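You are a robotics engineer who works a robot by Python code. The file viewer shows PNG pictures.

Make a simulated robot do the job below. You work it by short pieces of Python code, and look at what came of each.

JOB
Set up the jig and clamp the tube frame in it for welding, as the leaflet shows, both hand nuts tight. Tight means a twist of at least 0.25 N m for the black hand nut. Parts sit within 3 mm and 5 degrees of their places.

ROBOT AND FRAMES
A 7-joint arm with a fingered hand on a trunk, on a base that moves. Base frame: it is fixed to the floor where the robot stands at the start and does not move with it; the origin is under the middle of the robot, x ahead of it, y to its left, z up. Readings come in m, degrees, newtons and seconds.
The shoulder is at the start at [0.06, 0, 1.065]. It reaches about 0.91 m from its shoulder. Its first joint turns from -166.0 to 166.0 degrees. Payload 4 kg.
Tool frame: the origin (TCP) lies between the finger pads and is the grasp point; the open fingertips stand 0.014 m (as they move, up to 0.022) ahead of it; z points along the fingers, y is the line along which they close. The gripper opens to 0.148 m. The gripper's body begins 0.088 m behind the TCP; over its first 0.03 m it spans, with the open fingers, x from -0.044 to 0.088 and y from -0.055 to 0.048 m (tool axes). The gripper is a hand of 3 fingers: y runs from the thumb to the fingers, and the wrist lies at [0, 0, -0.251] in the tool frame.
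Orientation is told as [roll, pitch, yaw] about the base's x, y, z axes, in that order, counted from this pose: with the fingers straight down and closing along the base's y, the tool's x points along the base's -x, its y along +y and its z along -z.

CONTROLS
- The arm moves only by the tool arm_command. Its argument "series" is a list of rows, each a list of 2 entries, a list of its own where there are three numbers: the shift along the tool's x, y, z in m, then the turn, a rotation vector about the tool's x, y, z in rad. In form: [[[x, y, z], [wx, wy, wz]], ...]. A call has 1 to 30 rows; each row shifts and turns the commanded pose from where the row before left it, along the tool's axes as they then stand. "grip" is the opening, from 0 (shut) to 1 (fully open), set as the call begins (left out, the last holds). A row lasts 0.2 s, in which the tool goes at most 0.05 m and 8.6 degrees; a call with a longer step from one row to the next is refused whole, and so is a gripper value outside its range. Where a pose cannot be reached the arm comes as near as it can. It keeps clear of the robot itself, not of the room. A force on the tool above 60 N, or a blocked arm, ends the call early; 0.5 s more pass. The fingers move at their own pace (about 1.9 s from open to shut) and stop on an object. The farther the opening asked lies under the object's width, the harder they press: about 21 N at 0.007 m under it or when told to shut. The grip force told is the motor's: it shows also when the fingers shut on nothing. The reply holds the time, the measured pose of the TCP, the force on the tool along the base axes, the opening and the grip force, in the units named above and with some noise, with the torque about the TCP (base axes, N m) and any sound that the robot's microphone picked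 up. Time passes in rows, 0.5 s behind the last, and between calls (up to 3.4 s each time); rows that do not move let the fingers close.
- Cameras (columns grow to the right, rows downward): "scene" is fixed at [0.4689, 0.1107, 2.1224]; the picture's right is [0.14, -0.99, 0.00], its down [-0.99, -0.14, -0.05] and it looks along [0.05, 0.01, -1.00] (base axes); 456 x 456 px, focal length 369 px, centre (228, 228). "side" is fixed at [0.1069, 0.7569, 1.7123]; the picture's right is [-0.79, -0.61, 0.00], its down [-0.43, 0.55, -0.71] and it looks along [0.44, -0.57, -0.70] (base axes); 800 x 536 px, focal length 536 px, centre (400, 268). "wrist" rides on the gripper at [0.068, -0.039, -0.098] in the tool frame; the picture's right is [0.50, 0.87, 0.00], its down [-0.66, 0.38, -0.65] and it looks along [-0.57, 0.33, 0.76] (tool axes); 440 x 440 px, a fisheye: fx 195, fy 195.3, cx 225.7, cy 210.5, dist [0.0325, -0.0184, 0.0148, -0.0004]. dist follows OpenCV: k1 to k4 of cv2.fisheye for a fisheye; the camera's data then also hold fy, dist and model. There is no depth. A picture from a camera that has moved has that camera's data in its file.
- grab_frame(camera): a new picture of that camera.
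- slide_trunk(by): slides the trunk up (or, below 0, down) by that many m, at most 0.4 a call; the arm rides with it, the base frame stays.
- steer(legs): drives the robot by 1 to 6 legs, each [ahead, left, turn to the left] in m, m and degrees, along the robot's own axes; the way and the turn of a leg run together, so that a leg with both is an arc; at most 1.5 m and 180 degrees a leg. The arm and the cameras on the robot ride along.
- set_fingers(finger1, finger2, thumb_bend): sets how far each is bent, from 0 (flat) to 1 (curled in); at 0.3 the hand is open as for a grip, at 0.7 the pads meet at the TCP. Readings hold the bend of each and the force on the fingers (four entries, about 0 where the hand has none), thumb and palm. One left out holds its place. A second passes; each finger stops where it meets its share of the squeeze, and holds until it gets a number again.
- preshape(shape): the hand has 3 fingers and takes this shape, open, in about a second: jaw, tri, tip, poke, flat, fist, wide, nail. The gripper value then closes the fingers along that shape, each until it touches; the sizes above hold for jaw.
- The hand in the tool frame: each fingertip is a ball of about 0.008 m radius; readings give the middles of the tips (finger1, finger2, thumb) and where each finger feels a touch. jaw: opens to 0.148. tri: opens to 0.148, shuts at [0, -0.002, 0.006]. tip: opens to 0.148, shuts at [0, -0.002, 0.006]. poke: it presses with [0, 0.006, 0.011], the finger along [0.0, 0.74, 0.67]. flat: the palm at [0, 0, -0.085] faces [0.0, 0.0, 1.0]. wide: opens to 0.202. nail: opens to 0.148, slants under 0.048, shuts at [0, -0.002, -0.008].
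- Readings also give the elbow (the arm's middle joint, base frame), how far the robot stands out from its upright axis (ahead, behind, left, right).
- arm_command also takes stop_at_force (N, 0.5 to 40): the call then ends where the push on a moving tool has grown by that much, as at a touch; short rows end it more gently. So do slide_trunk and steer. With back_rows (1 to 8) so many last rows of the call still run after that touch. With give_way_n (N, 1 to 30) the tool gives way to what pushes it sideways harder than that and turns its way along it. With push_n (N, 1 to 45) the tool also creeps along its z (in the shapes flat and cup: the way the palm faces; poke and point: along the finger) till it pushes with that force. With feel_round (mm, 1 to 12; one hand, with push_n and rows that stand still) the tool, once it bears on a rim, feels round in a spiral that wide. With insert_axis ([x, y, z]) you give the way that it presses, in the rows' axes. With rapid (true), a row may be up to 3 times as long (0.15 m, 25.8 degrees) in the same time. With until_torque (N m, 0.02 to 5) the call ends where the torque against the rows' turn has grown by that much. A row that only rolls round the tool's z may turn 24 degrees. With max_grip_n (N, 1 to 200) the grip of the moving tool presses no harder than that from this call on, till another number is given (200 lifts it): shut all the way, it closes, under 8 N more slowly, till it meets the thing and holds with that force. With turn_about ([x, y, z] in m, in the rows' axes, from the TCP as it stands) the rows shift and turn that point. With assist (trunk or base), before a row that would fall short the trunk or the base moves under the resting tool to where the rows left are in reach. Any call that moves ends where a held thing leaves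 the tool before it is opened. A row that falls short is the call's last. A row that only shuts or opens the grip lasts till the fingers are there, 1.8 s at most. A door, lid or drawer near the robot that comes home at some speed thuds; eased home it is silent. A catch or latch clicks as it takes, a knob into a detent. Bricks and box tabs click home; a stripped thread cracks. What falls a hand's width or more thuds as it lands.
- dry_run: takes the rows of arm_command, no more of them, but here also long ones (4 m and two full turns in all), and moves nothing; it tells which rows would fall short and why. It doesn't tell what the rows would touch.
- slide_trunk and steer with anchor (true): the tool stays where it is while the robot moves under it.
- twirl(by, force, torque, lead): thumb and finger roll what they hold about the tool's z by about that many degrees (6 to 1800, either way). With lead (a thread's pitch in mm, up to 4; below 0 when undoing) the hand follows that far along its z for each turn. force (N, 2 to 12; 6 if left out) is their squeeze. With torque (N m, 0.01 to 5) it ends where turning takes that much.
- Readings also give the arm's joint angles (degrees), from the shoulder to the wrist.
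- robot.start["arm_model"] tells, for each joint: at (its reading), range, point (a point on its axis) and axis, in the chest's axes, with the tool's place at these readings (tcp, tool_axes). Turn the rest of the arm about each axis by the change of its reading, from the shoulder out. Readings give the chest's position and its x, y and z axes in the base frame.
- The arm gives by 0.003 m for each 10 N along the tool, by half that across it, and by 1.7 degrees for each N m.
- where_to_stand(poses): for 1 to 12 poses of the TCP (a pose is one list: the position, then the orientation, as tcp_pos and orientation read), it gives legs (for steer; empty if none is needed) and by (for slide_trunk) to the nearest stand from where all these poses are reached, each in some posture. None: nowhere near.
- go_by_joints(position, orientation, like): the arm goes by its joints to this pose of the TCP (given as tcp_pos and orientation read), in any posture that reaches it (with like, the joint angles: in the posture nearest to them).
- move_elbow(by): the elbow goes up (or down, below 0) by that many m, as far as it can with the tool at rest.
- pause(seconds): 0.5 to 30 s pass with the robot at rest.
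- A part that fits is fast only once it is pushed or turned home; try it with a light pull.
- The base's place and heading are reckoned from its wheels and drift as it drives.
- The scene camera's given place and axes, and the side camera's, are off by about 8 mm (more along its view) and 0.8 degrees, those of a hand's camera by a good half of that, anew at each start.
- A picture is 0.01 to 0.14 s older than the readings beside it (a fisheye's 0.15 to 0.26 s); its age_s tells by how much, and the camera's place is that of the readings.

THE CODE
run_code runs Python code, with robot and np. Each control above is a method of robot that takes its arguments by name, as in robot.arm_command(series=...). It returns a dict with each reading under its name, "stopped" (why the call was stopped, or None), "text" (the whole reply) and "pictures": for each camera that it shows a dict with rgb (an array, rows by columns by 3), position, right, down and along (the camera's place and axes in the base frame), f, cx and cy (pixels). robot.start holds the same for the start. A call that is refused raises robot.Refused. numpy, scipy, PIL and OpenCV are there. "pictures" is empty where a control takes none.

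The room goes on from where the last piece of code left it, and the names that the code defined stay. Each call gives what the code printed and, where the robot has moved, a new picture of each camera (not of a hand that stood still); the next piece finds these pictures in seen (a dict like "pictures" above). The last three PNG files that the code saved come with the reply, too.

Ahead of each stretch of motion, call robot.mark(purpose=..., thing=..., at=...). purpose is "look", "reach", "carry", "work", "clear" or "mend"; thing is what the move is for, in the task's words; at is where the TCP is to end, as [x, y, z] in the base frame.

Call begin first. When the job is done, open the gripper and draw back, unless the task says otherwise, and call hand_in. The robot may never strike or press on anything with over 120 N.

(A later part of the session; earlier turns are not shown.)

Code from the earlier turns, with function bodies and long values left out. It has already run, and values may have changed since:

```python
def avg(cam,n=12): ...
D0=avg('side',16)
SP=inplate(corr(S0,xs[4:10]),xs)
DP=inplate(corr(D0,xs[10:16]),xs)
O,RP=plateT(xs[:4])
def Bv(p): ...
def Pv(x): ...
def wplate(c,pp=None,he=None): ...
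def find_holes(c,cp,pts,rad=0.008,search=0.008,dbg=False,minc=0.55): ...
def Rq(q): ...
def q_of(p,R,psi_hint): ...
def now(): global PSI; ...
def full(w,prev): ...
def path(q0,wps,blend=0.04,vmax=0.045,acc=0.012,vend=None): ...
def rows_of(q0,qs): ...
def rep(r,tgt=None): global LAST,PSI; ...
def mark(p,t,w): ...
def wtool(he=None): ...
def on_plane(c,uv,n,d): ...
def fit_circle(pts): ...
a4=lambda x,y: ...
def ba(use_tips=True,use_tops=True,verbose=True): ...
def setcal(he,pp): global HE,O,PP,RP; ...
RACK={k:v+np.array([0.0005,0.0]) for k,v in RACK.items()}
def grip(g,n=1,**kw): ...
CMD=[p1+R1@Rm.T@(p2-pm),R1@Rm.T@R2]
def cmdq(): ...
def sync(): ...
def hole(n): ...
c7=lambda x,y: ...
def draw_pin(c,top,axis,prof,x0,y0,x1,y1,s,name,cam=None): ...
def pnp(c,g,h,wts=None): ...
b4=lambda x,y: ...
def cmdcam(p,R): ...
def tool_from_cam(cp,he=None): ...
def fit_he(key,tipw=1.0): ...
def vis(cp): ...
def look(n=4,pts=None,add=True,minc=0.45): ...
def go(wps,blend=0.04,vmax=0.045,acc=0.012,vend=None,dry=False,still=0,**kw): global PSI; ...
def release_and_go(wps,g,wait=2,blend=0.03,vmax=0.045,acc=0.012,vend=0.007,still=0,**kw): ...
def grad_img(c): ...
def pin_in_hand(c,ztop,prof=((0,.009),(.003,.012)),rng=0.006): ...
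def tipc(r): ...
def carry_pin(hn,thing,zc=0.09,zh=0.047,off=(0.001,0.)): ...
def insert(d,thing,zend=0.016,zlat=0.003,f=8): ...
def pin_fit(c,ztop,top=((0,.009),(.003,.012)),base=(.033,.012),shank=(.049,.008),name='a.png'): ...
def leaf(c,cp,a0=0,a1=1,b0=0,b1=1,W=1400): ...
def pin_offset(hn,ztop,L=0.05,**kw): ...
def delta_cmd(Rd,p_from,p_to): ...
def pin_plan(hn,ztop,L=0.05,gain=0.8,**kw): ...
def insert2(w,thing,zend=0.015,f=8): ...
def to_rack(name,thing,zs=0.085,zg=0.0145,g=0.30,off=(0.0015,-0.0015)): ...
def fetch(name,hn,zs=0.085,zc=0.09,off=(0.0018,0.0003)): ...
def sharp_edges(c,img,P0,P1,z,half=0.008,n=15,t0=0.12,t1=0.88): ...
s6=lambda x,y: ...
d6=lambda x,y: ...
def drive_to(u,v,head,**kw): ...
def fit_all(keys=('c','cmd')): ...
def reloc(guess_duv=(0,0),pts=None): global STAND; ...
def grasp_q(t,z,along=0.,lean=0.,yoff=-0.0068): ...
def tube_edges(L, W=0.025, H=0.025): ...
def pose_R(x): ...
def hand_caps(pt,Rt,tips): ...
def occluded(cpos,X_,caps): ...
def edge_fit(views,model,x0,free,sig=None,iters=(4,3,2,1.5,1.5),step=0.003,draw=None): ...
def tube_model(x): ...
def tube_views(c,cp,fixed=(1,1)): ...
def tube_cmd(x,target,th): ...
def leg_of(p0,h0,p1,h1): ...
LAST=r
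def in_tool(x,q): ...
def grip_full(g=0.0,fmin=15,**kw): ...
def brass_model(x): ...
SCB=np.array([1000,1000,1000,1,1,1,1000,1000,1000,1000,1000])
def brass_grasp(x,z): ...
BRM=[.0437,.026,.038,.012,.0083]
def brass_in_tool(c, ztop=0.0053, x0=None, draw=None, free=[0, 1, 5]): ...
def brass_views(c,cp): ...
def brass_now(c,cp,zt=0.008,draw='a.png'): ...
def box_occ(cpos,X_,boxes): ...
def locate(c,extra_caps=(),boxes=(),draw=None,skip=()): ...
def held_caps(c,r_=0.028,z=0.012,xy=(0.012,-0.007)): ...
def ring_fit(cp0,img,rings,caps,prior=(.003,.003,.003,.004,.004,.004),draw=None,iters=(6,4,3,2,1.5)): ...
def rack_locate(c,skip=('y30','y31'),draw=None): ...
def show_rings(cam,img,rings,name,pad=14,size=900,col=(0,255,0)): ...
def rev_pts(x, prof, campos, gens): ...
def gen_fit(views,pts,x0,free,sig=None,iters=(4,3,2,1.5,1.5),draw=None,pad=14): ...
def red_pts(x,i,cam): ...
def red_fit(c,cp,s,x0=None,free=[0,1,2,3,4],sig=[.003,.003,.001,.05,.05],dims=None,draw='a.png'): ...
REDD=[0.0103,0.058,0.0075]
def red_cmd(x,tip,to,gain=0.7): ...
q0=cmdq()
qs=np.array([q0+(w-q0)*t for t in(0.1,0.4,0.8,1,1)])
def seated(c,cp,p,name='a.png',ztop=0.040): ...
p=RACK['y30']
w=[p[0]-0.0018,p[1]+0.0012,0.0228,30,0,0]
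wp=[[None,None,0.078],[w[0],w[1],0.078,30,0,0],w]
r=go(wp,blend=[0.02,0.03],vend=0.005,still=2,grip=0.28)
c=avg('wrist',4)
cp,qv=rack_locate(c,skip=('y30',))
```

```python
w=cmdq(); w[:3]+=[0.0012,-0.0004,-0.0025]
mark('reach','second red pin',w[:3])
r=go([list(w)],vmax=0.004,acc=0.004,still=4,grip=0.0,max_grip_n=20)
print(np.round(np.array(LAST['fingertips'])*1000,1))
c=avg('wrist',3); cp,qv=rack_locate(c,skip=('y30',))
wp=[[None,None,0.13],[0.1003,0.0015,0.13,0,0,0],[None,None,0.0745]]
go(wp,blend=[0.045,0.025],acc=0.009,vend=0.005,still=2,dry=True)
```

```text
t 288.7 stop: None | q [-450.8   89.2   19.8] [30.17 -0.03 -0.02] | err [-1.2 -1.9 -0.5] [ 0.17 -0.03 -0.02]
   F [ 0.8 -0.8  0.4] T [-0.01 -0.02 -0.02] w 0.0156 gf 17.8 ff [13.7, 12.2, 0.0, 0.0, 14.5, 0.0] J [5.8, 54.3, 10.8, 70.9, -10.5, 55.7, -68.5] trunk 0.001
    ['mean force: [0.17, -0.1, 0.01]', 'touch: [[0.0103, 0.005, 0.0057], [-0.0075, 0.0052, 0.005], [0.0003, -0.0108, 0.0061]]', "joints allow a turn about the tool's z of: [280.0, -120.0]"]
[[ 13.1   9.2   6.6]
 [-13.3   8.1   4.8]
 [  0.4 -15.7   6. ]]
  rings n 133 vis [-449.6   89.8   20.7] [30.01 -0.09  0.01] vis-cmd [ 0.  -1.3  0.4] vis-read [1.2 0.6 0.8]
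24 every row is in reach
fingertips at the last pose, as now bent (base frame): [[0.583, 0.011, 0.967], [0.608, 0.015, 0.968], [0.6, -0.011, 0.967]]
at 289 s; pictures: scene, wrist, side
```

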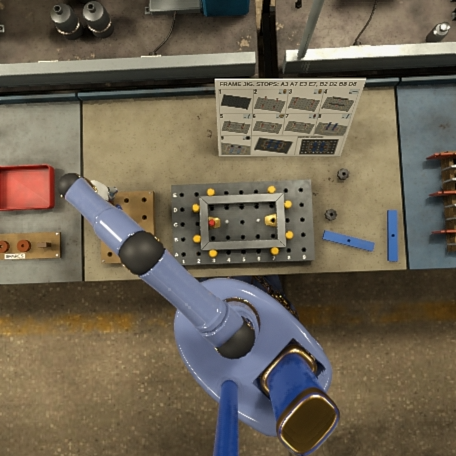

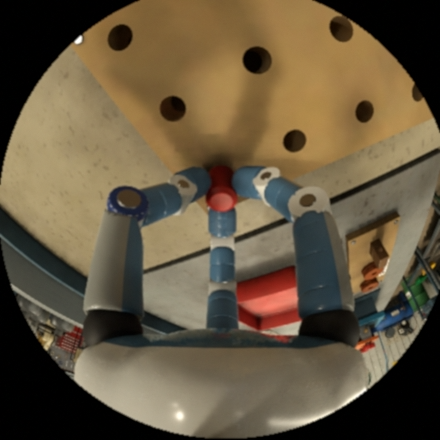

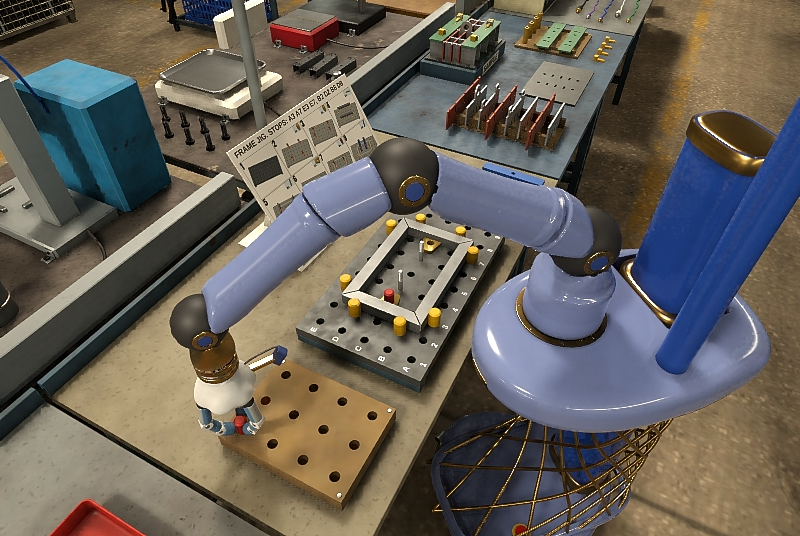

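```python
mark('carry','second red pin',[0.1,0,0.04])
r=go(wp,blend=[0.045,0.025],acc=0.009,vend=0.005,still=2)
c=avg('wrist',6); cp,qv=locate(c,held_caps(c,0.02,0.02,(0,0)),skip=('C3','C7')); s=avg('side',6)
x,tip=red_fit(c,cp,s)
xb0=np.r_[0.1008,0.001,0.010,0,0,-89.4,BRM]; pt,Rt=tool_from_cam(cp); caps,_=hand_caps(pt,Rt,LAST['fingertips'])
xb,sd,n=edge_fit([(cp,c['rgb'],caps+[(x[:3],tip,0.0095)],0.4)],brass_model,xb0,[0,1,5],iters=(2.5,2,1.5),step=0.0015,draw='b.png'); print(np.round(xb*SCB,1)[:6])
```

```text
t 293.8 stop: None | q [101.9   0.6  75.8] [0.44 0.01 0.17] | err [ 1.6 -0.9  1.3] [0.44 0.01 0.17]
   F [ 0.1  0.5 -1.2] T [-0.02  0.02 -0.01] w 0.0146 gf 19.9 ff [19.0, 14.0, 0.0, 0.1, 23.2, 0.0] J [59.9, 16.7, -9.8, 128.1, 5.1, 35.6, -118.8] trunk 0.001
    ['mean force: [-0.03, -0.02, -1.34]', 'touch: [[0.0109, 0.0041, 0.0057], [-0.0072, 0.0031, 0.0056], [0.0016, -0.0122, 0.0058]]', "joints allow a turn about the tool's z of: [340.0, -120.0]"]
  locate n 455 vis [100.8  -0.7  75.3] [ 0.41 -0.01  0.17] vis-cmd [ 0.5 -2.2  0.8] vis-read [-1.1 -1.2 -0.4]
  top [103.   -2.2  77.5] slope deg [-2.8  3.1] dims [10.3 58.   7.5] tip [100.1   0.9  19.5] in tool [ 1.5 -2.2 -2.1] [86, 69] [0.14 0.24 0.33 4.23 4.28]
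[ 98.7   1.4  10.    0.    0.  -90.2]
at 294 s; pictures: scene, wrist, side, a.png, b.png
```

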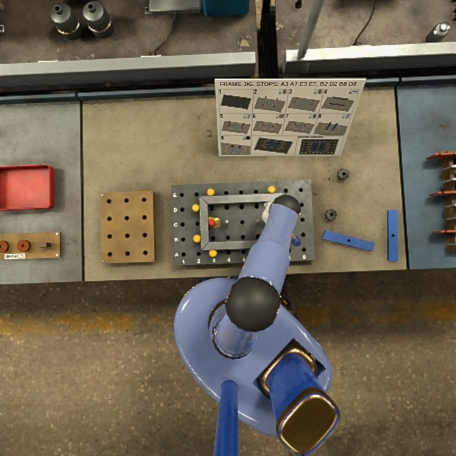

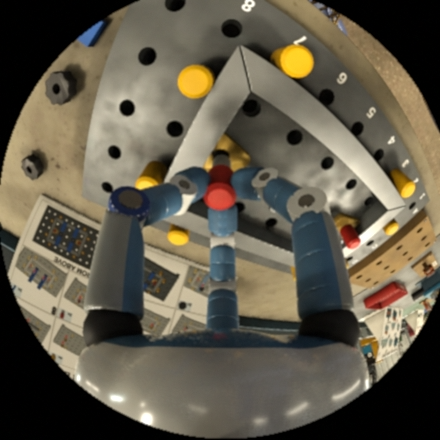

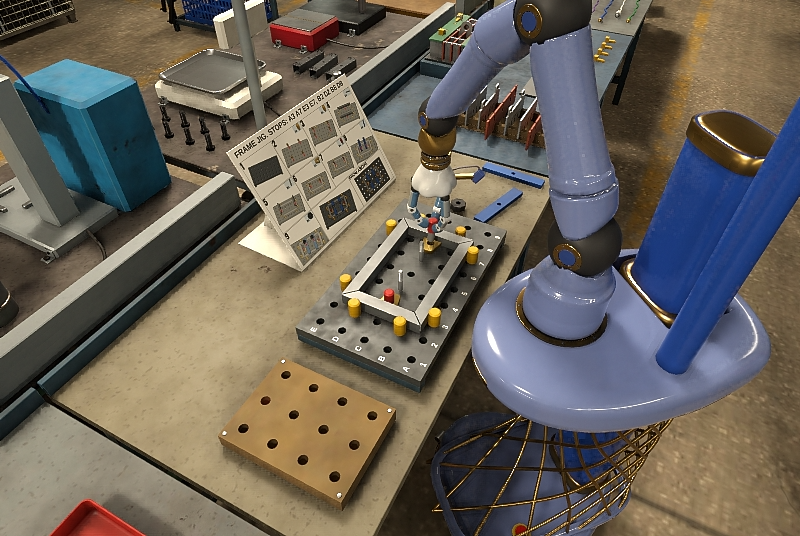

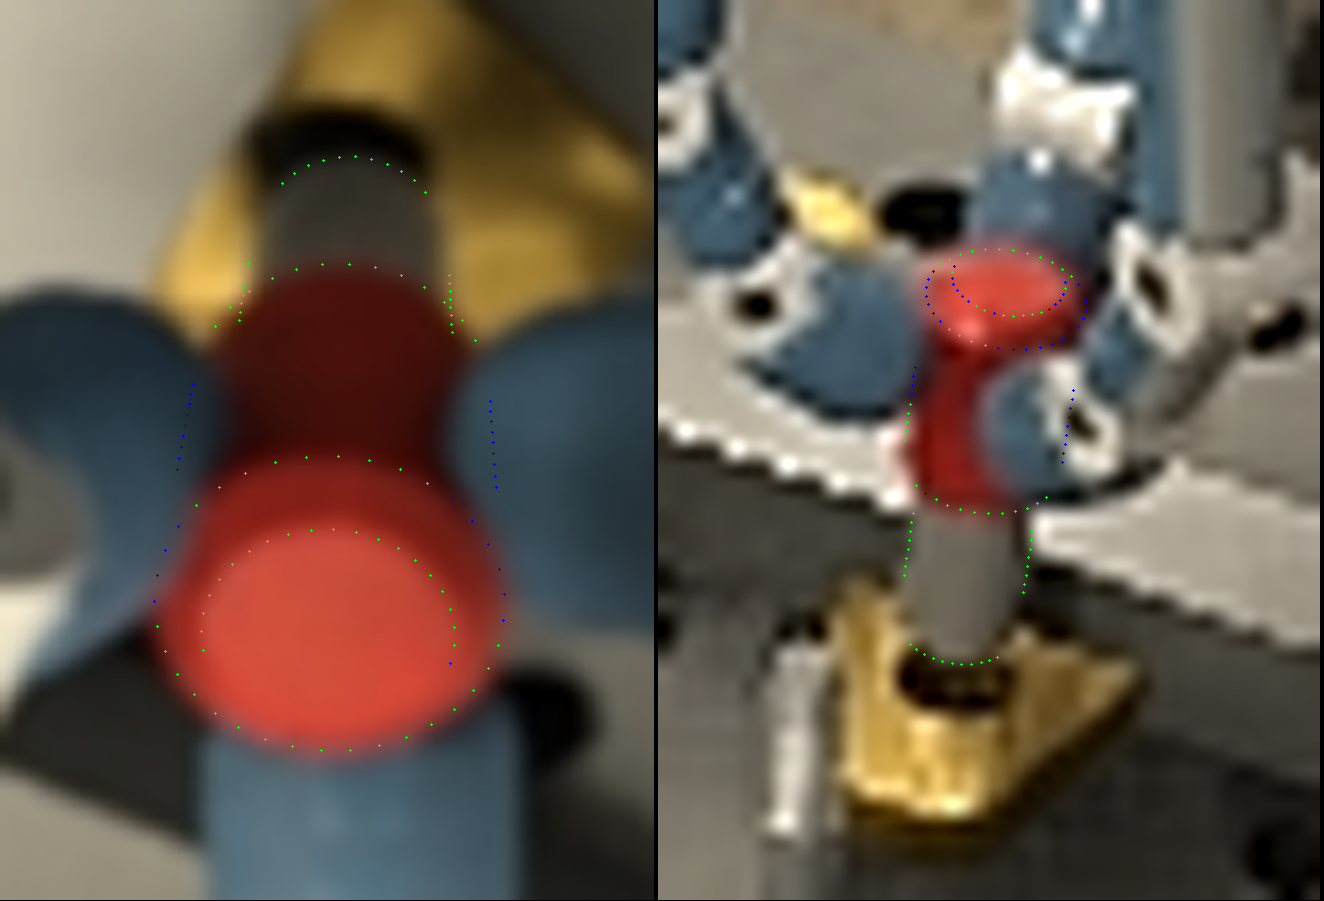

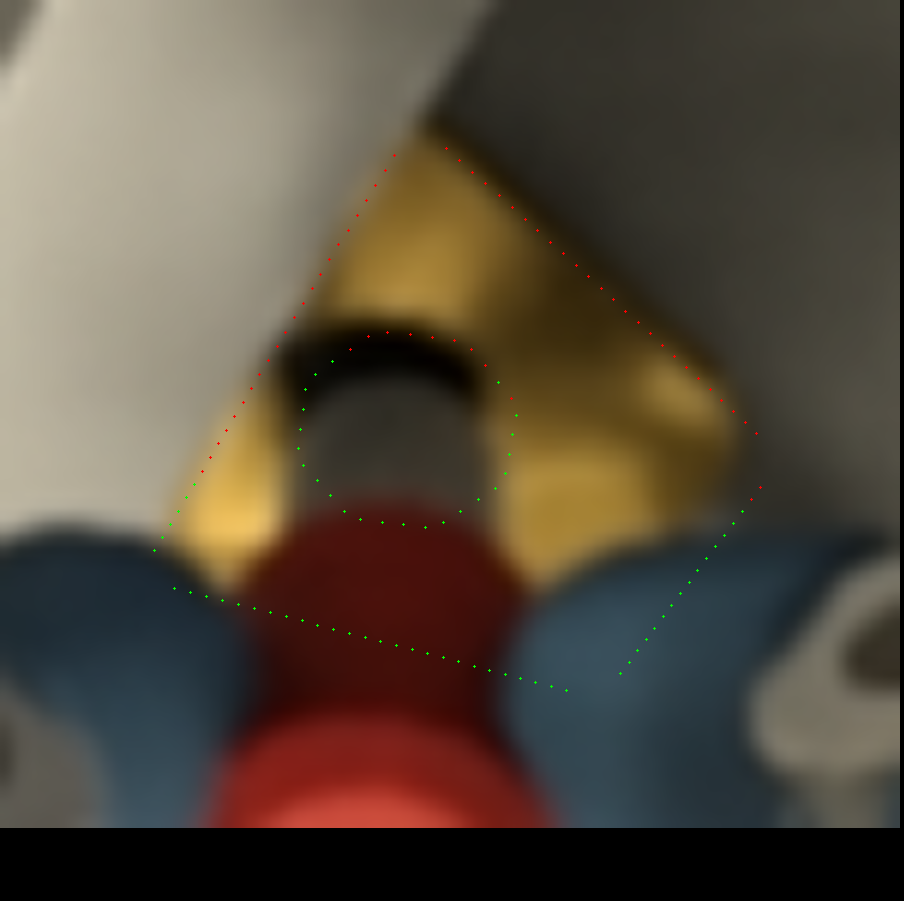

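```python
im=show_rings(cp,c['rgb'],[(0.1008,0.001,0.010,0.0083)],'b.png',pad=20)
Rt0=Rt.copy(); pin_tool=(Rt.T@(x[:3]-pt), Rt.T@np.array([x[3],x[4],-1]))
w=red_cmd(x,tip,[0.1007,0.0009,0.0155],gain=0.85)
mark('carry','second red pin',[0.1,0,0.04])
r=go([list(w)],vmax=0.005,acc=0.003,vend=0.003,still=2)
c=avg('wrist',6); cp,qv=locate(c,held_caps(c,0.02,0.02,(0,0)),skip=('C3','C7')); s=avg('side',6)
pt,Rt=tool_from_cam(cp); a=Rt@pin_tool[1]; x0=np.r_[pt+Rt@pin_tool[0],a[:2]/-a[2],REDD]; print('predicted',np.round(x0[:3]*1000,1),np.round(np.degrees(x0[3:5]),1),np.round((x0[:3]+np.r_[x0[3:5],-1]*0.058)*1000,1))
x,tip=red_fit(c,cp,s,x0=x0,sig=[.001,.001,.001,.01,.01])
```

```text
move [-1.7  2.5 -4.1] [-0.  -2.6 -2.4]
t 295.6 stop: None | q [98.   2.9 71.6] [ 0.25 -2.78 -2.41] | err [-0.5 -1.1  1.2] [ 0.25 -0.17 -0.01]
   F [-0.4 -0.  -0.5] T [ 0.05 -0.01  0.02] w 0.0147 gf 20.5 ff [19.3, 12.5, 0.0, 0.0, 24.5, 0.0] J [55.6, 18.5, -11.3, 126.6, 0.5, 37.0, -112.0] trunk 0.001
    ['mean force: [-0.13, 0.17, -1.35]', 'touch: [[0.0095, 0.004, 0.0059], [-0.0068, 0.0035, 0.0057], [0.001, -0.0134, 0.0054]]', "joints allow a turn about the tool's z of: [340.0, -120.0]"]
  locate n 480 vis [98.4  1.6 71.2] [ 0.28 -2.81 -2.42] vis-cmd [-0.1 -2.4  0.8] vis-read [ 0.4 -1.3 -0.4]
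predicted [100.5   0.2  73.5] [-0.2  0.3] [100.3   0.5  15.5]
  top [100.5   0.4  73.5] slope deg [0.  0.1] dims [10.3 58.   7.5] tip [100.5   0.5  15.5] in tool [ 1.3 -2.2 -2.1] [86, 65] [0.12 0.2  0.32 4.77 3.55]
at 296 s; pictures: scene, wrist, side, b.png, a.png
```

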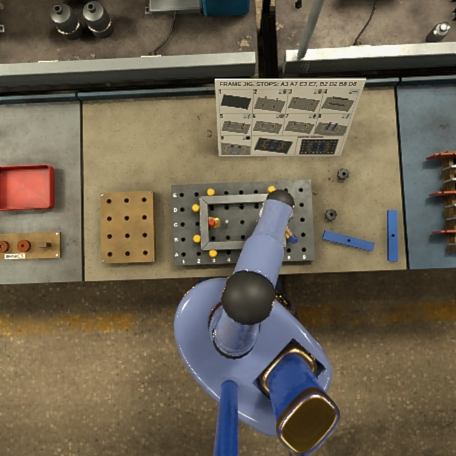

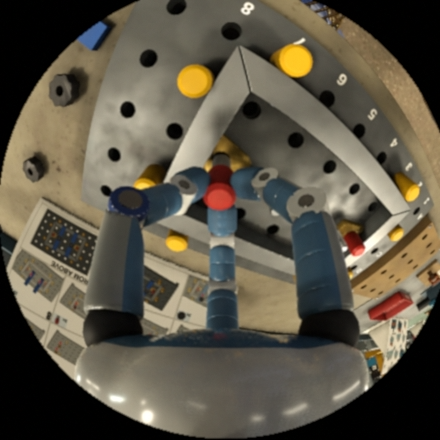

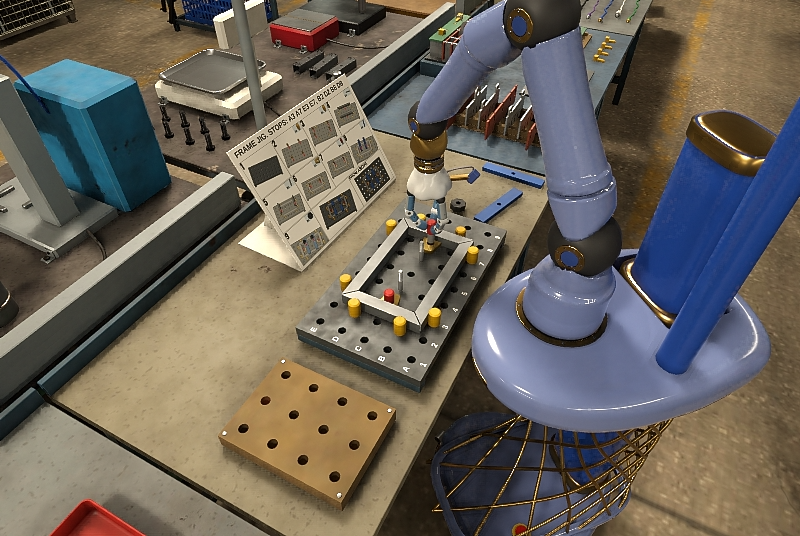

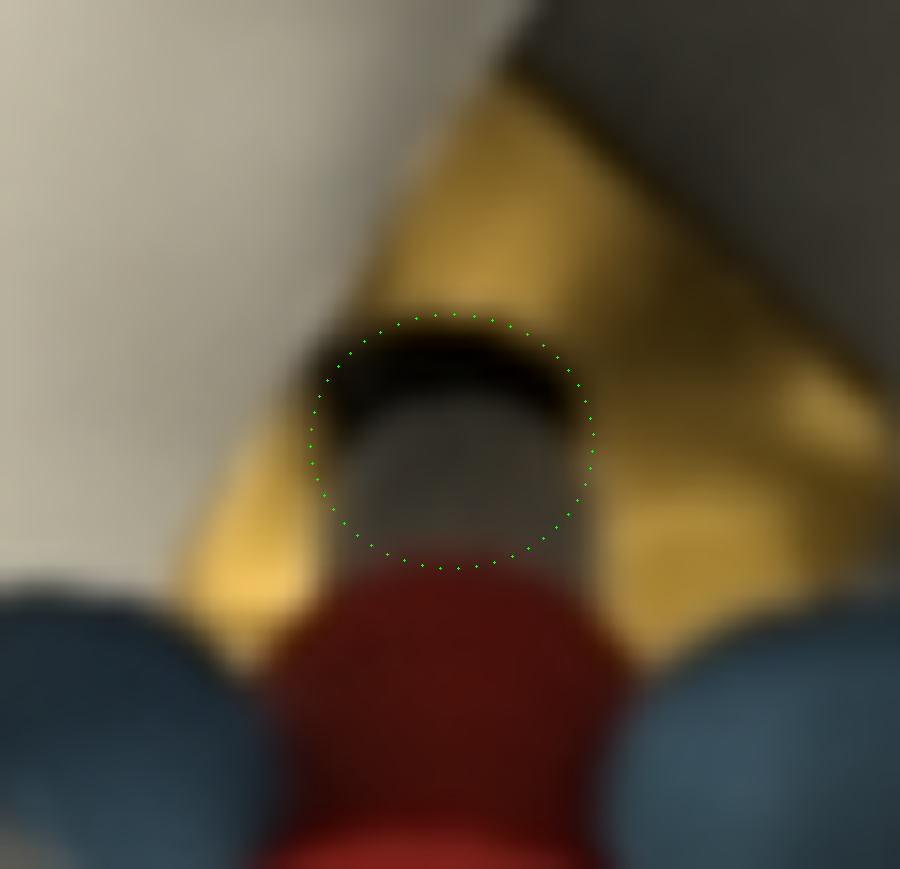

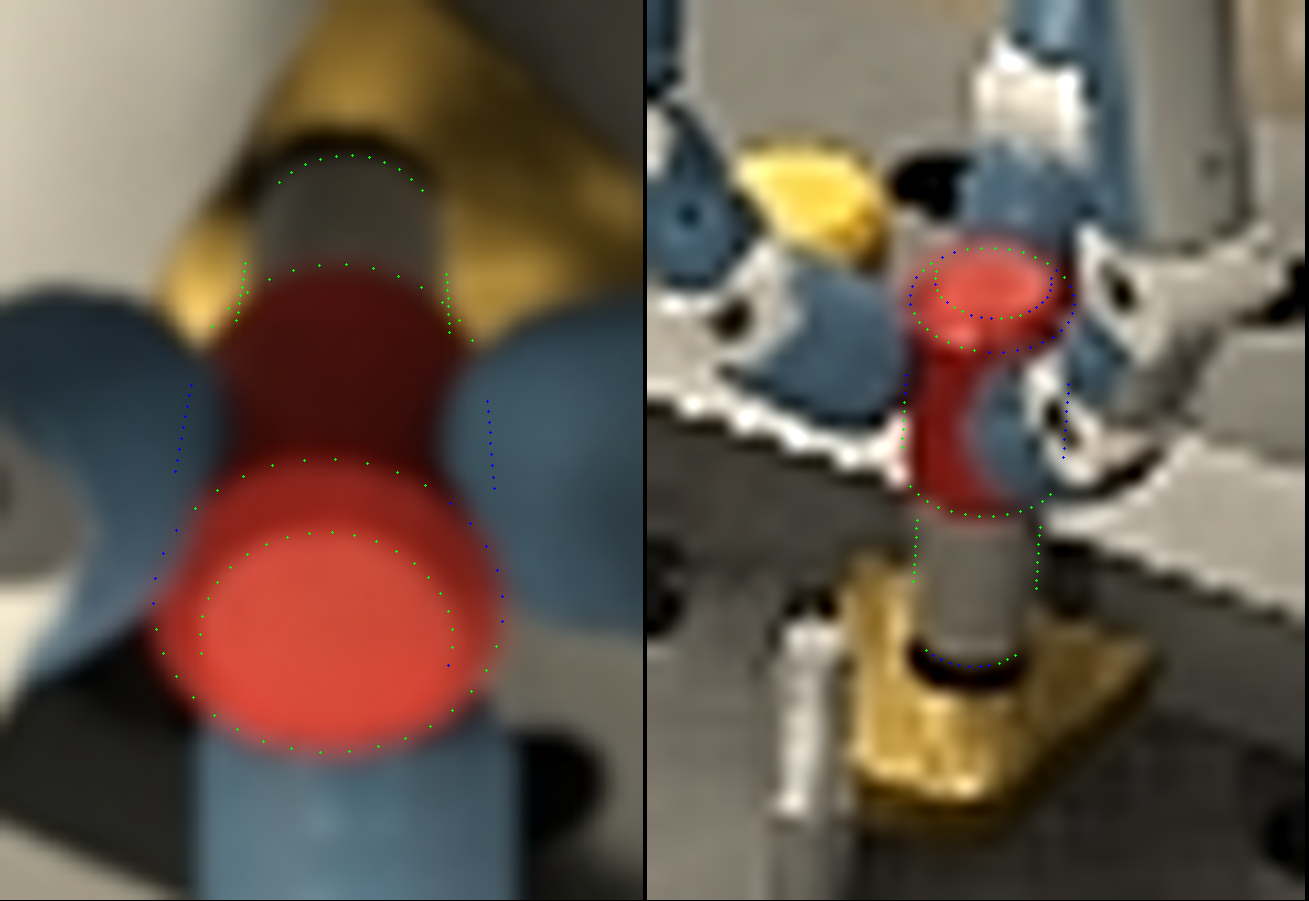

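```python
w=cmdq()
w1=w.copy(); w1[:3]+=[0.0002,0.0003,-0.003]
w2=w1.copy(); w2[2]=w[2]-0.0105
w3=w2.copy(); w3[:3]+=[-0.0007,-0.0008,-0.0025]
w4=w3.copy(); w4[2]=0.0358
mark('work','second red pin',[0.1,0,0.038])
r=go([list(w1),list(w2),list(w3),list(w4)],blend=0.001,vmax=0.004,acc=0.003,vend=0.0015,stop_at_force=6)
c=avg('wrist',4); cp,qv=locate(c,held_caps(c,0.02,0.02,(0,0)),skip=('C3','C7'))
```

```text
t 298.1 stop: stopped in row 10: the force on the tool | q [97.4  1.9 41.6] [ 0.28 -2.78 -2.48] | err [-0.6 -1.6  5.8] [ 0.28 -0.17 -0.07]
   F [ 0.4  0.3 -0.3] T [-0.02  0.   -0.01] w 0.0147 gf 19.9 ff [20.0, 10.8, 0.0, 0.0, 26.9, 0.0] J [56.3, 22.7, -10.6, 127.6, 1.5, 31.8, -112.5] trunk 0.001
    ['touch: [[0.0097, 0.0035, 0.0062], [-0.0084, 0.0028, 0.0041], [0.0007, -0.0132, 0.0072]]', "joints allow a turn about the tool's z of: [340.0, -120.0]", '']
  locate n 388 vis [97.8  1.5 41.9] [ 0.24 -2.87 -2.49] vis-cmd [-0.3 -2.   0.4] vis-read [ 0.4 -0.4  0.4]
at 298 s; pictures: scene, wrist, side
```

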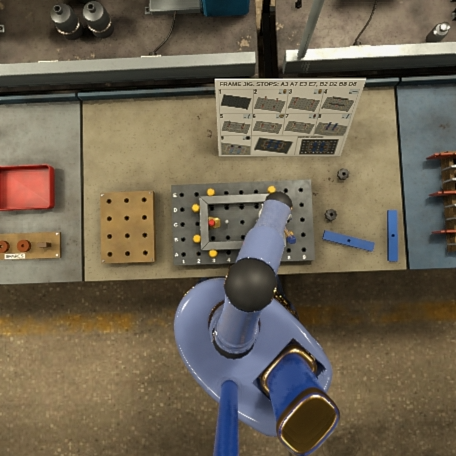

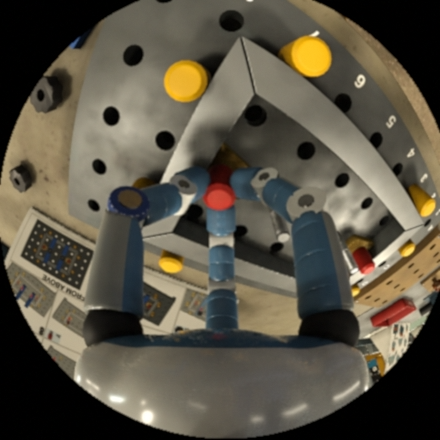

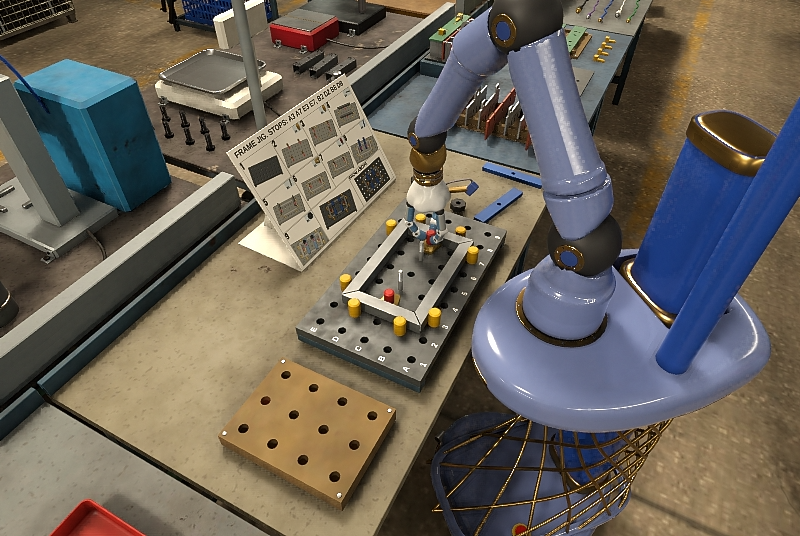

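```python
w=cmdq(); w[2]+=0.0035
mark('clear','second red pin',w[:3])
q0=cmdq(); qs=np.array([q0+(w-q0)*t for t in(0.05,0.3,0.7,1,1)]); r=robot.arm_command(series=rows_of(q0,qs),grip=0.2); CMD[0],CMD[1]=Bv(w[:3]),RP@Rq(w); rep(r,w)
c=avg('wrist',6); cp,qv=locate(c,held_caps(c,0.02,0.02,(0,0)),skip=('C3','C7')); s=avg('side',4)
seated(c,cp,(0.1,0))
```

```text
t 300.0 stop: None | q [97.9  4.1 43.5] [ 0.32 -2.95 -2.44] | err [-0.2  0.6 -1.6] [ 0.32 -0.33 -0.04]
   F [-0.  -0.6 -0.4] T [0.   0.   0.02] w 0.03 gf 0.1 ff [0.0, 0.0, 0.0, 0.0, 0.1, 0.1] J [56.2, 22.3, -10.6, 127.3, 1.4, 32.6, -112.5] trunk 0.001
    ["joints allow a turn about the tool's z of: [340.0, -120.0]"]
  locate n 396 vis [97.7  1.5 44.3] [ 0.25 -2.93 -2.46] vis-cmd [-0.4 -2.  -0.8] vis-read [-0.2 -2.6  0.8]
  pin top [99.8 -0.3 40.8] [0.11 0.21 0.42]
at 300 s; pictures: scene, wrist, side, a.png
```

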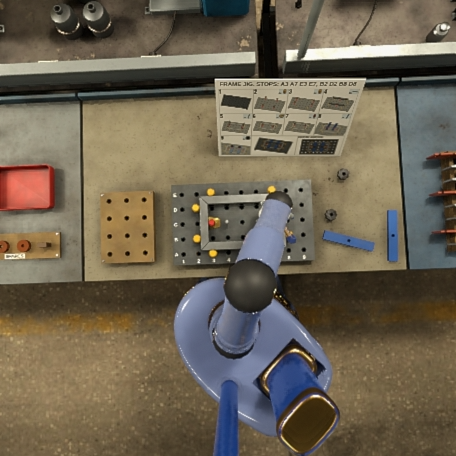

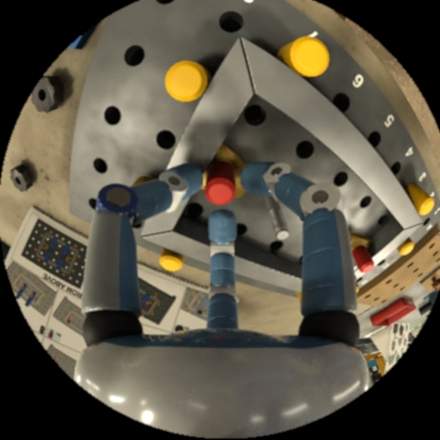

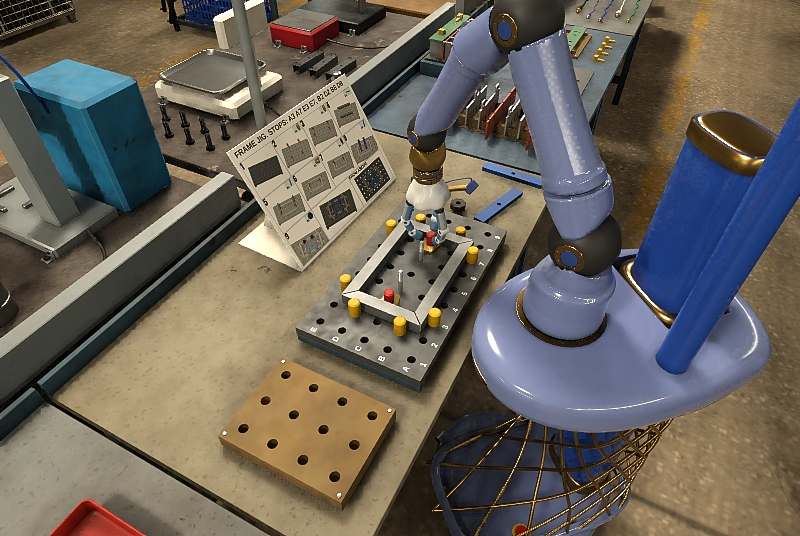

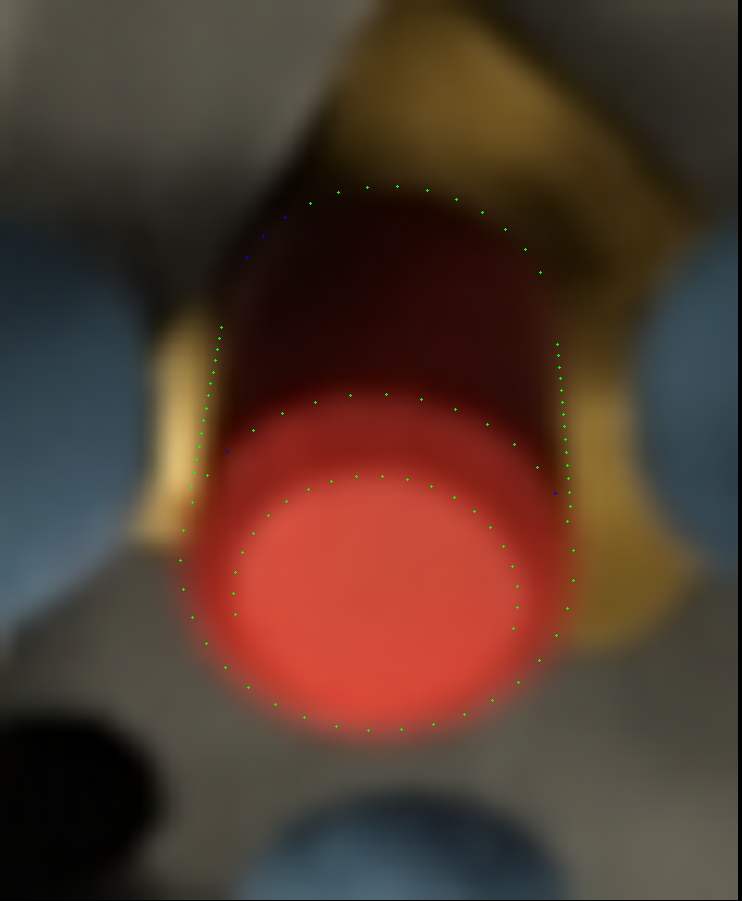

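```python
def strap_model(x):
    # x: u,v,z of the top's middle, roll,pitch,yaw (local x = long axis), length, width, hole radius
    R=pose_R(x); a,b,r_=x[6:9]
    P_=[(-a/2,-b/2,0),(a/2,-b/2,0),(a/2,b/2,0),(-a/2,b/2,0)]; E=[(P_[i],P_[(i+1)%4]) for i in range(4)]
    t=np.linspace(0,2*np.pi,9); k=1/np.cos(np.pi/8)**0.6
    E+=[((k*r_*np.cos(p),k*r_*np.sin(p),0),(k*r_*np.cos(q_),k*r_*np.sin(q_),0)) for p,q_ in zip(t[:-1],t[1:])]
    return [(x[:3]+R@np.array(p),x[:3]+R@np.array(q_)) for p,q_ in E]
SCS=np.array([1000,1000,1000,1,1,1,1000,1000,1000])
sc=avg('scene',8); ST={}
for nm,x0,fn in[('s1',[0.3586,-0.0745,-0.028,0,0,-17,0.176,0.030,0.006],'a.png'),('s2',[0.5085,-0.0628,-0.028,0,0,87,0.176,0.030,0.006],'b.png')]:
    x,sd,n=edge_fit([(SP,sc['rgb'],[],0.5),(DP,D0['rgb'],[],0.5)],strap_model,x0,[0,1,5,6,7],iters=(2,1.5,1),step=0.003,draw=fn); ST[nm]=x; print(nm,np.round(x*SCS,1),n)
```

```text
s1 [358.2 -75.3 -28.    0.    0.  -16.6 172.6  30.1   6. ] [163, 167]
s2 [506.3 -63.4 -28.    0.    0.   86.6 172.8  35.2   6. ] [166, 140]
at 300 s; pictures: a.png, b.png
```

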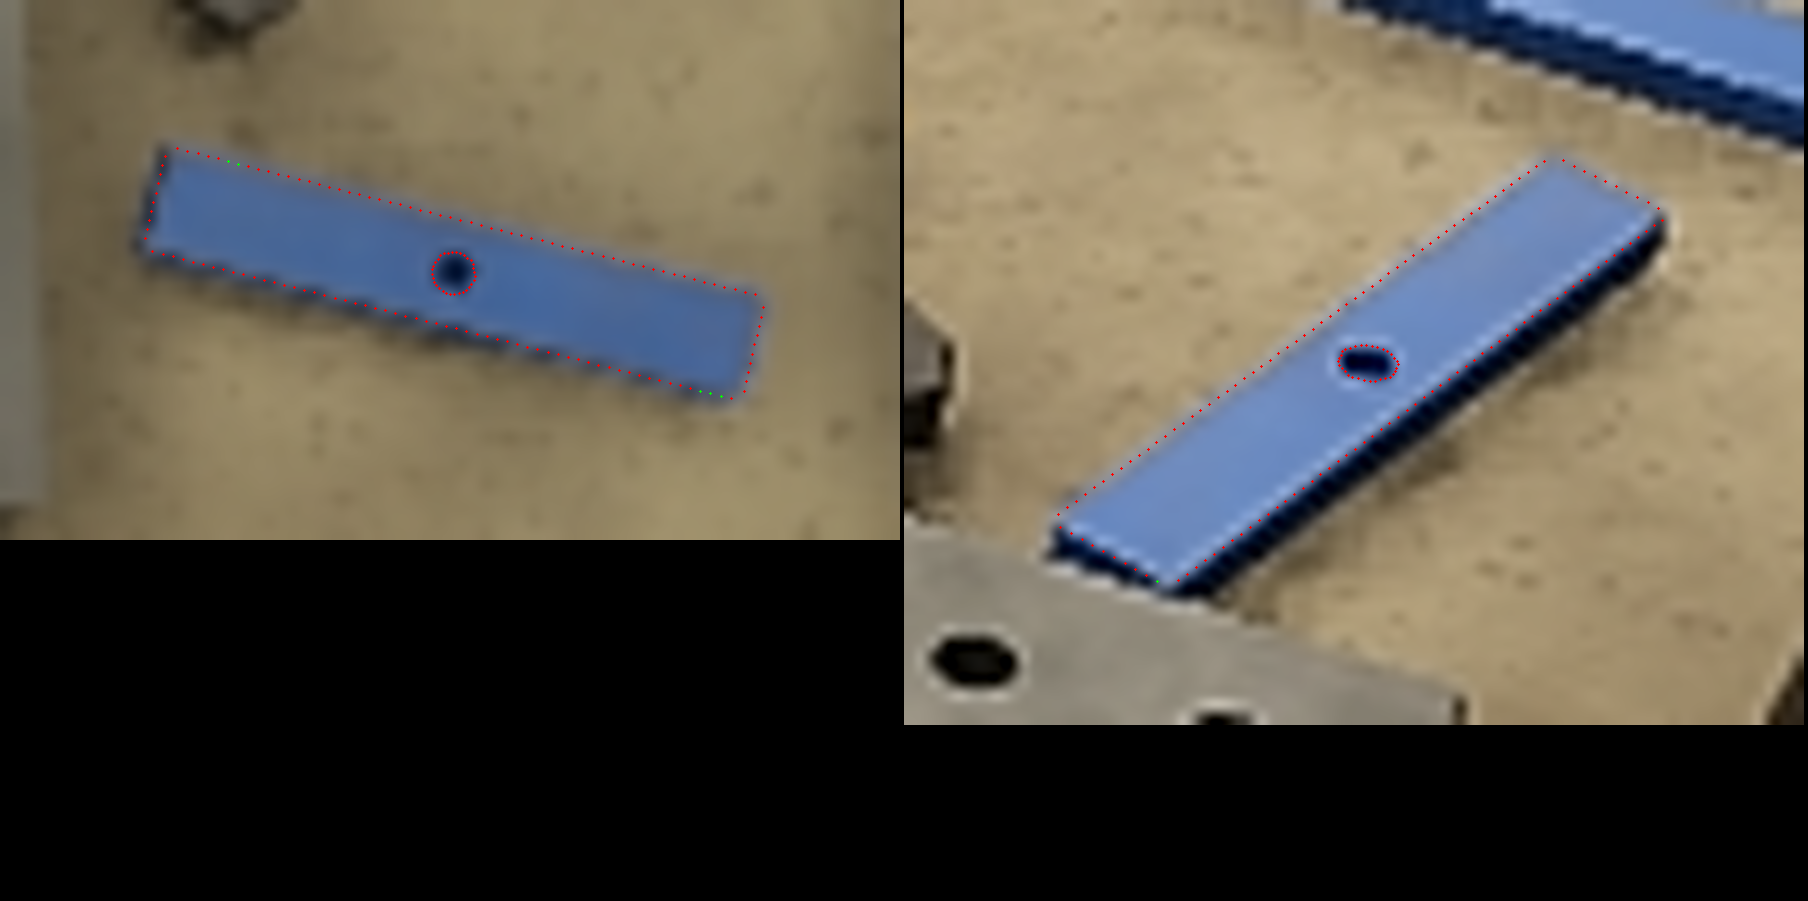

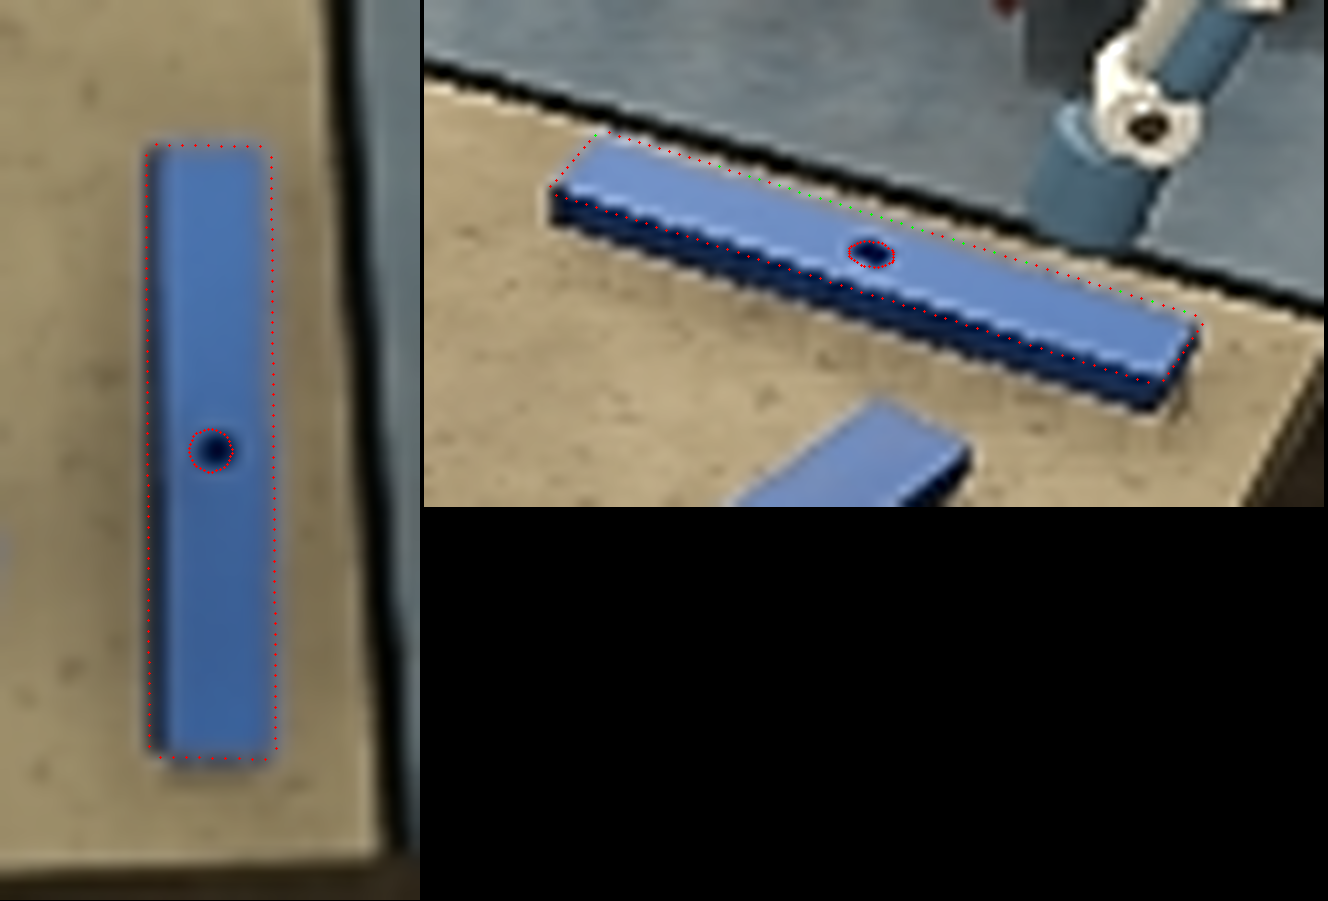

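```python
ST['s2'][:2]=[0.5085,-0.0632]; ST['s2'][7]=0.030
w=grasp_q([0.5085,-0.0632,-3.4],0.003,yoff=-0.009); print(np.round(w,4))
wp=[[None,None,0.078],[w[0],w[1],0.06,w[3],0,0],w]
go(wp,blend=[0.02,0.04],vend=0.006,still=2,dry=True)
mark('reach','first blue strap',[w[0],w[1],-0.023])
r=go(wp,blend=[0.02,0.04],vend=0.006,still=2,grip=0.5)
c=avg('wrist',6); cp=wplate(c); V=tube_views(c,cp,fixed=(0,0))
x,sd,n=edge_fit(V,strap_model,ST['s2'],[0,1,5,6,7,8],iters=(6,4,3,2,1.5),step=0.002,draw='a.png'); print(np.round(x*SCS,1),n, np.round(np.array(LAST['fingertips'])*1000,1))
```

```text
[ 0.4995 -0.0627  0.003  -3.4     0.     -0.    ]
18 every row is in reach
fingertips at the last pose, as now bent (base frame): [[0.583, -0.391, 0.894], [0.622, -0.386, 0.894], [0.607, -0.422, 0.894]]
t 303.7 stop: None | q [499.1 -64.1   2.3] [-3.09  0.04  0.19] | err [-0.4 -1.4 -0.7] [0.31 0.04 0.19]
   F [ 0.6 -0.8 -0.2] T [-0.01 -0.04 -0.01] w 0.0737 gf 0.0 ff [0.0, 0.0, 0.0, 0.0, 0.0, 0.1] J [104.7, 58.6, -9.6, 65.4, 9.9, 56.9, -157.0] trunk 0.001
    ['mean force: [0.14, -0.09, 0.01]', "joints allow a turn about the tool's z of: [350.0, -40.0]"]
[506.9 -62.8 -28.    0.    0.   86.7 170.8  29.8   5.3] [233] [[ 39.1  23.2   5.6]
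 [-38.9  23.7   5.9]
 [ -0.1 -44.7   5.3]]
at 304 s; pictures: scene, wrist, side, a.png
```

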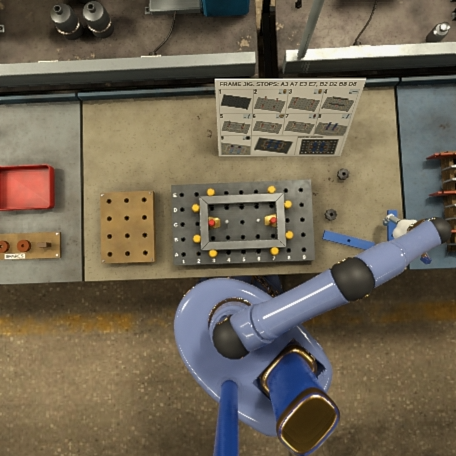

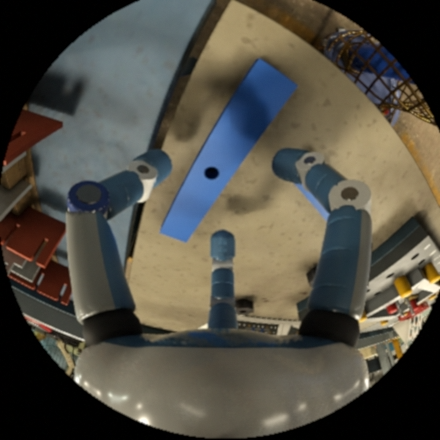

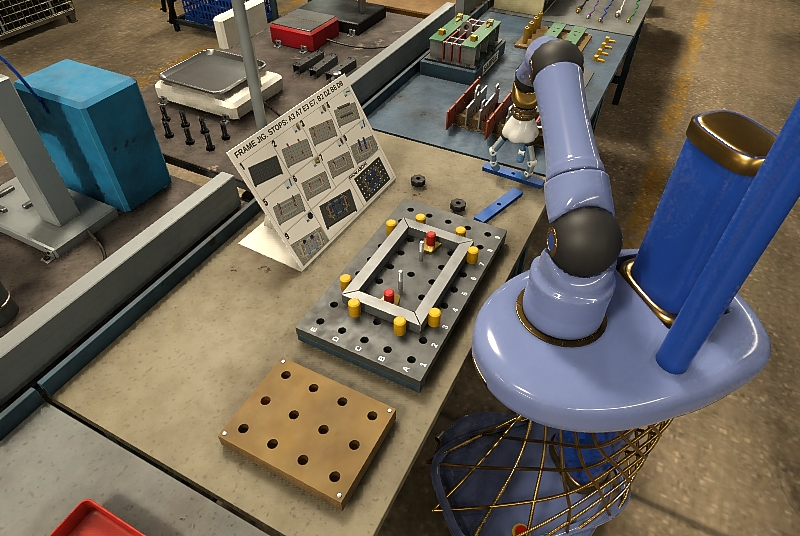

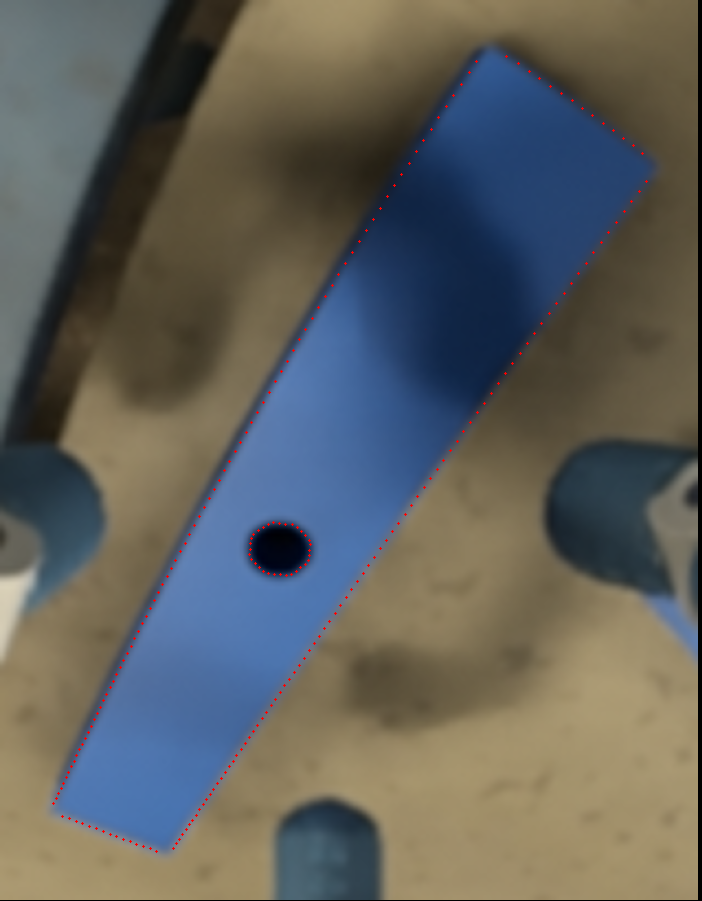

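```python
def strap_grasp(x,psi,z,yoff=-0.009):
    g=np.array(grasp_q([x[0],x[1],psi],z,yoff=yoff)); w=cmdq(); m=now(); w[:2]+=g[:2]-m[:2]; w[2]=z+(w[2]-m[2])*0.5; w[3]+=psi-m[3]; return w
w=strap_grasp(x,x[5]-90,-0.0228); print(np.round(w,4))
mark('reach','first blue strap',w[:3])
r=go([list(w)],vmax=0.008,acc=0.004,vend=0.002,stop_at_force=4)
print(np.round(np.array(LAST['fingertips'])*1000,1))
q=grip_full(max_grip_n=30)
```

```text
[ 0.4983 -0.0609 -0.0225 -3.6021  0.      0.    ]
t 305.5 stop: None | q [496.1 -61.6 -23.1] [-3.09  0.03  0.27] | err [-2.2 -0.7 -0.7] [0.51 0.03 0.27]
   F [-0.2  0.2  0.6] T [0.01 0.01 0.03] w 0.0738 gf 0.0 ff [0.0, 0.0, 0.0, 0.0, 0.0, 0.1] J [104.6, 60.9, -9.1, 65.8, 10.0, 54.2, -156.8] trunk 0.001
    ["joints allow a turn about the tool's z of: [350.0, -40.0]"]
[[ 39.1  23.2   5.6]
 [-38.9  23.7   5.9]
 [ -0.1 -44.7   5.3]]
t 307.8 stop: None | q [495.5 -60.2 -22.4] [-3.59  0.12  0.16] 
   F [-1.7  1.9  1.2] T [ 0.05  0.   -0.01] w 0.036 gf 0.1 ff [0.2, 3.9, 0.0, 0.0, 0.4, 0.1] J [104.6, 60.8, -9.2, 65.7, 10.2, 54.3, -156.4] trunk 0.001
    ['mean force: [0.08, 0.06, 0.45]', 'touch: [-, [-0.017, 0.006, 0.0124], [0.0002, -0.0261, 0.0063]]', "joints allow a turn about the tool's z of: [350.0, -40.0]"]
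   tips [[20.1, 10.6, 6.0], [-16.8, 11.2, 8.1], [0.6, -33.9, 6.2]]
t 308.5 stop: None | q [496.7 -61.9 -22.8] [-3.52  0.08  0.19] | err [-1.6 -1.  -0.4] [0.08 0.08 0.19]
   F [0.  1.8 0.2] T [-0.01 -0.05 -0.05] w 0.0335 gf 21.0 ff [5.0, 7.1, 0.1, 0.1, 11.5, 0.1] J [104.6, 60.9, -9.2, 65.7, 10.2, 54.2, -156.4] trunk 0.001
    ['mean force: [1.24, 1.5, 2.48]', 'touch: [[0.0118, 0.0035, 0.0024], [-0.0058, 0.0017, 0.004], [-0.0003, -0.0274, 0.0056]]']
   tips [[11.7, 9.1, 2.4], [-6.0, 7.6, 3.8], [-0.2, -32.2, 6.4]]
t 309.2 stop: None | q [496.4 -60.9 -23.6] [-3.56  0.15  0.07] | err [-1.9  0.  -1.2] [0.04 0.15 0.07]
   F [-0.   1.   0.5] T [-0.   -0.07 -0.01] w 0.0326 gf 21.0 ff [14.8, 17.3, 0.0, 0.1, 20.8, 0.1] J [104.5, 60.9, -9.3, 65.8, 10.1, 54.1, -156.3] trunk 0.001
    ['mean force: [1.11, 0.01, -0.04]', 'touch: [[0.0054, 0.0046, 0.003], [-0.0007, 0.004, 0.0032], [0.0003, -0.0266, 0.0053]]']
   tips [[8.6, 7.7, 1.5], [-2.7, 8.3, 2.9], [-0.2, -32.2, 6.4]]
at 309 s; pictures: scene, wrist, side
```

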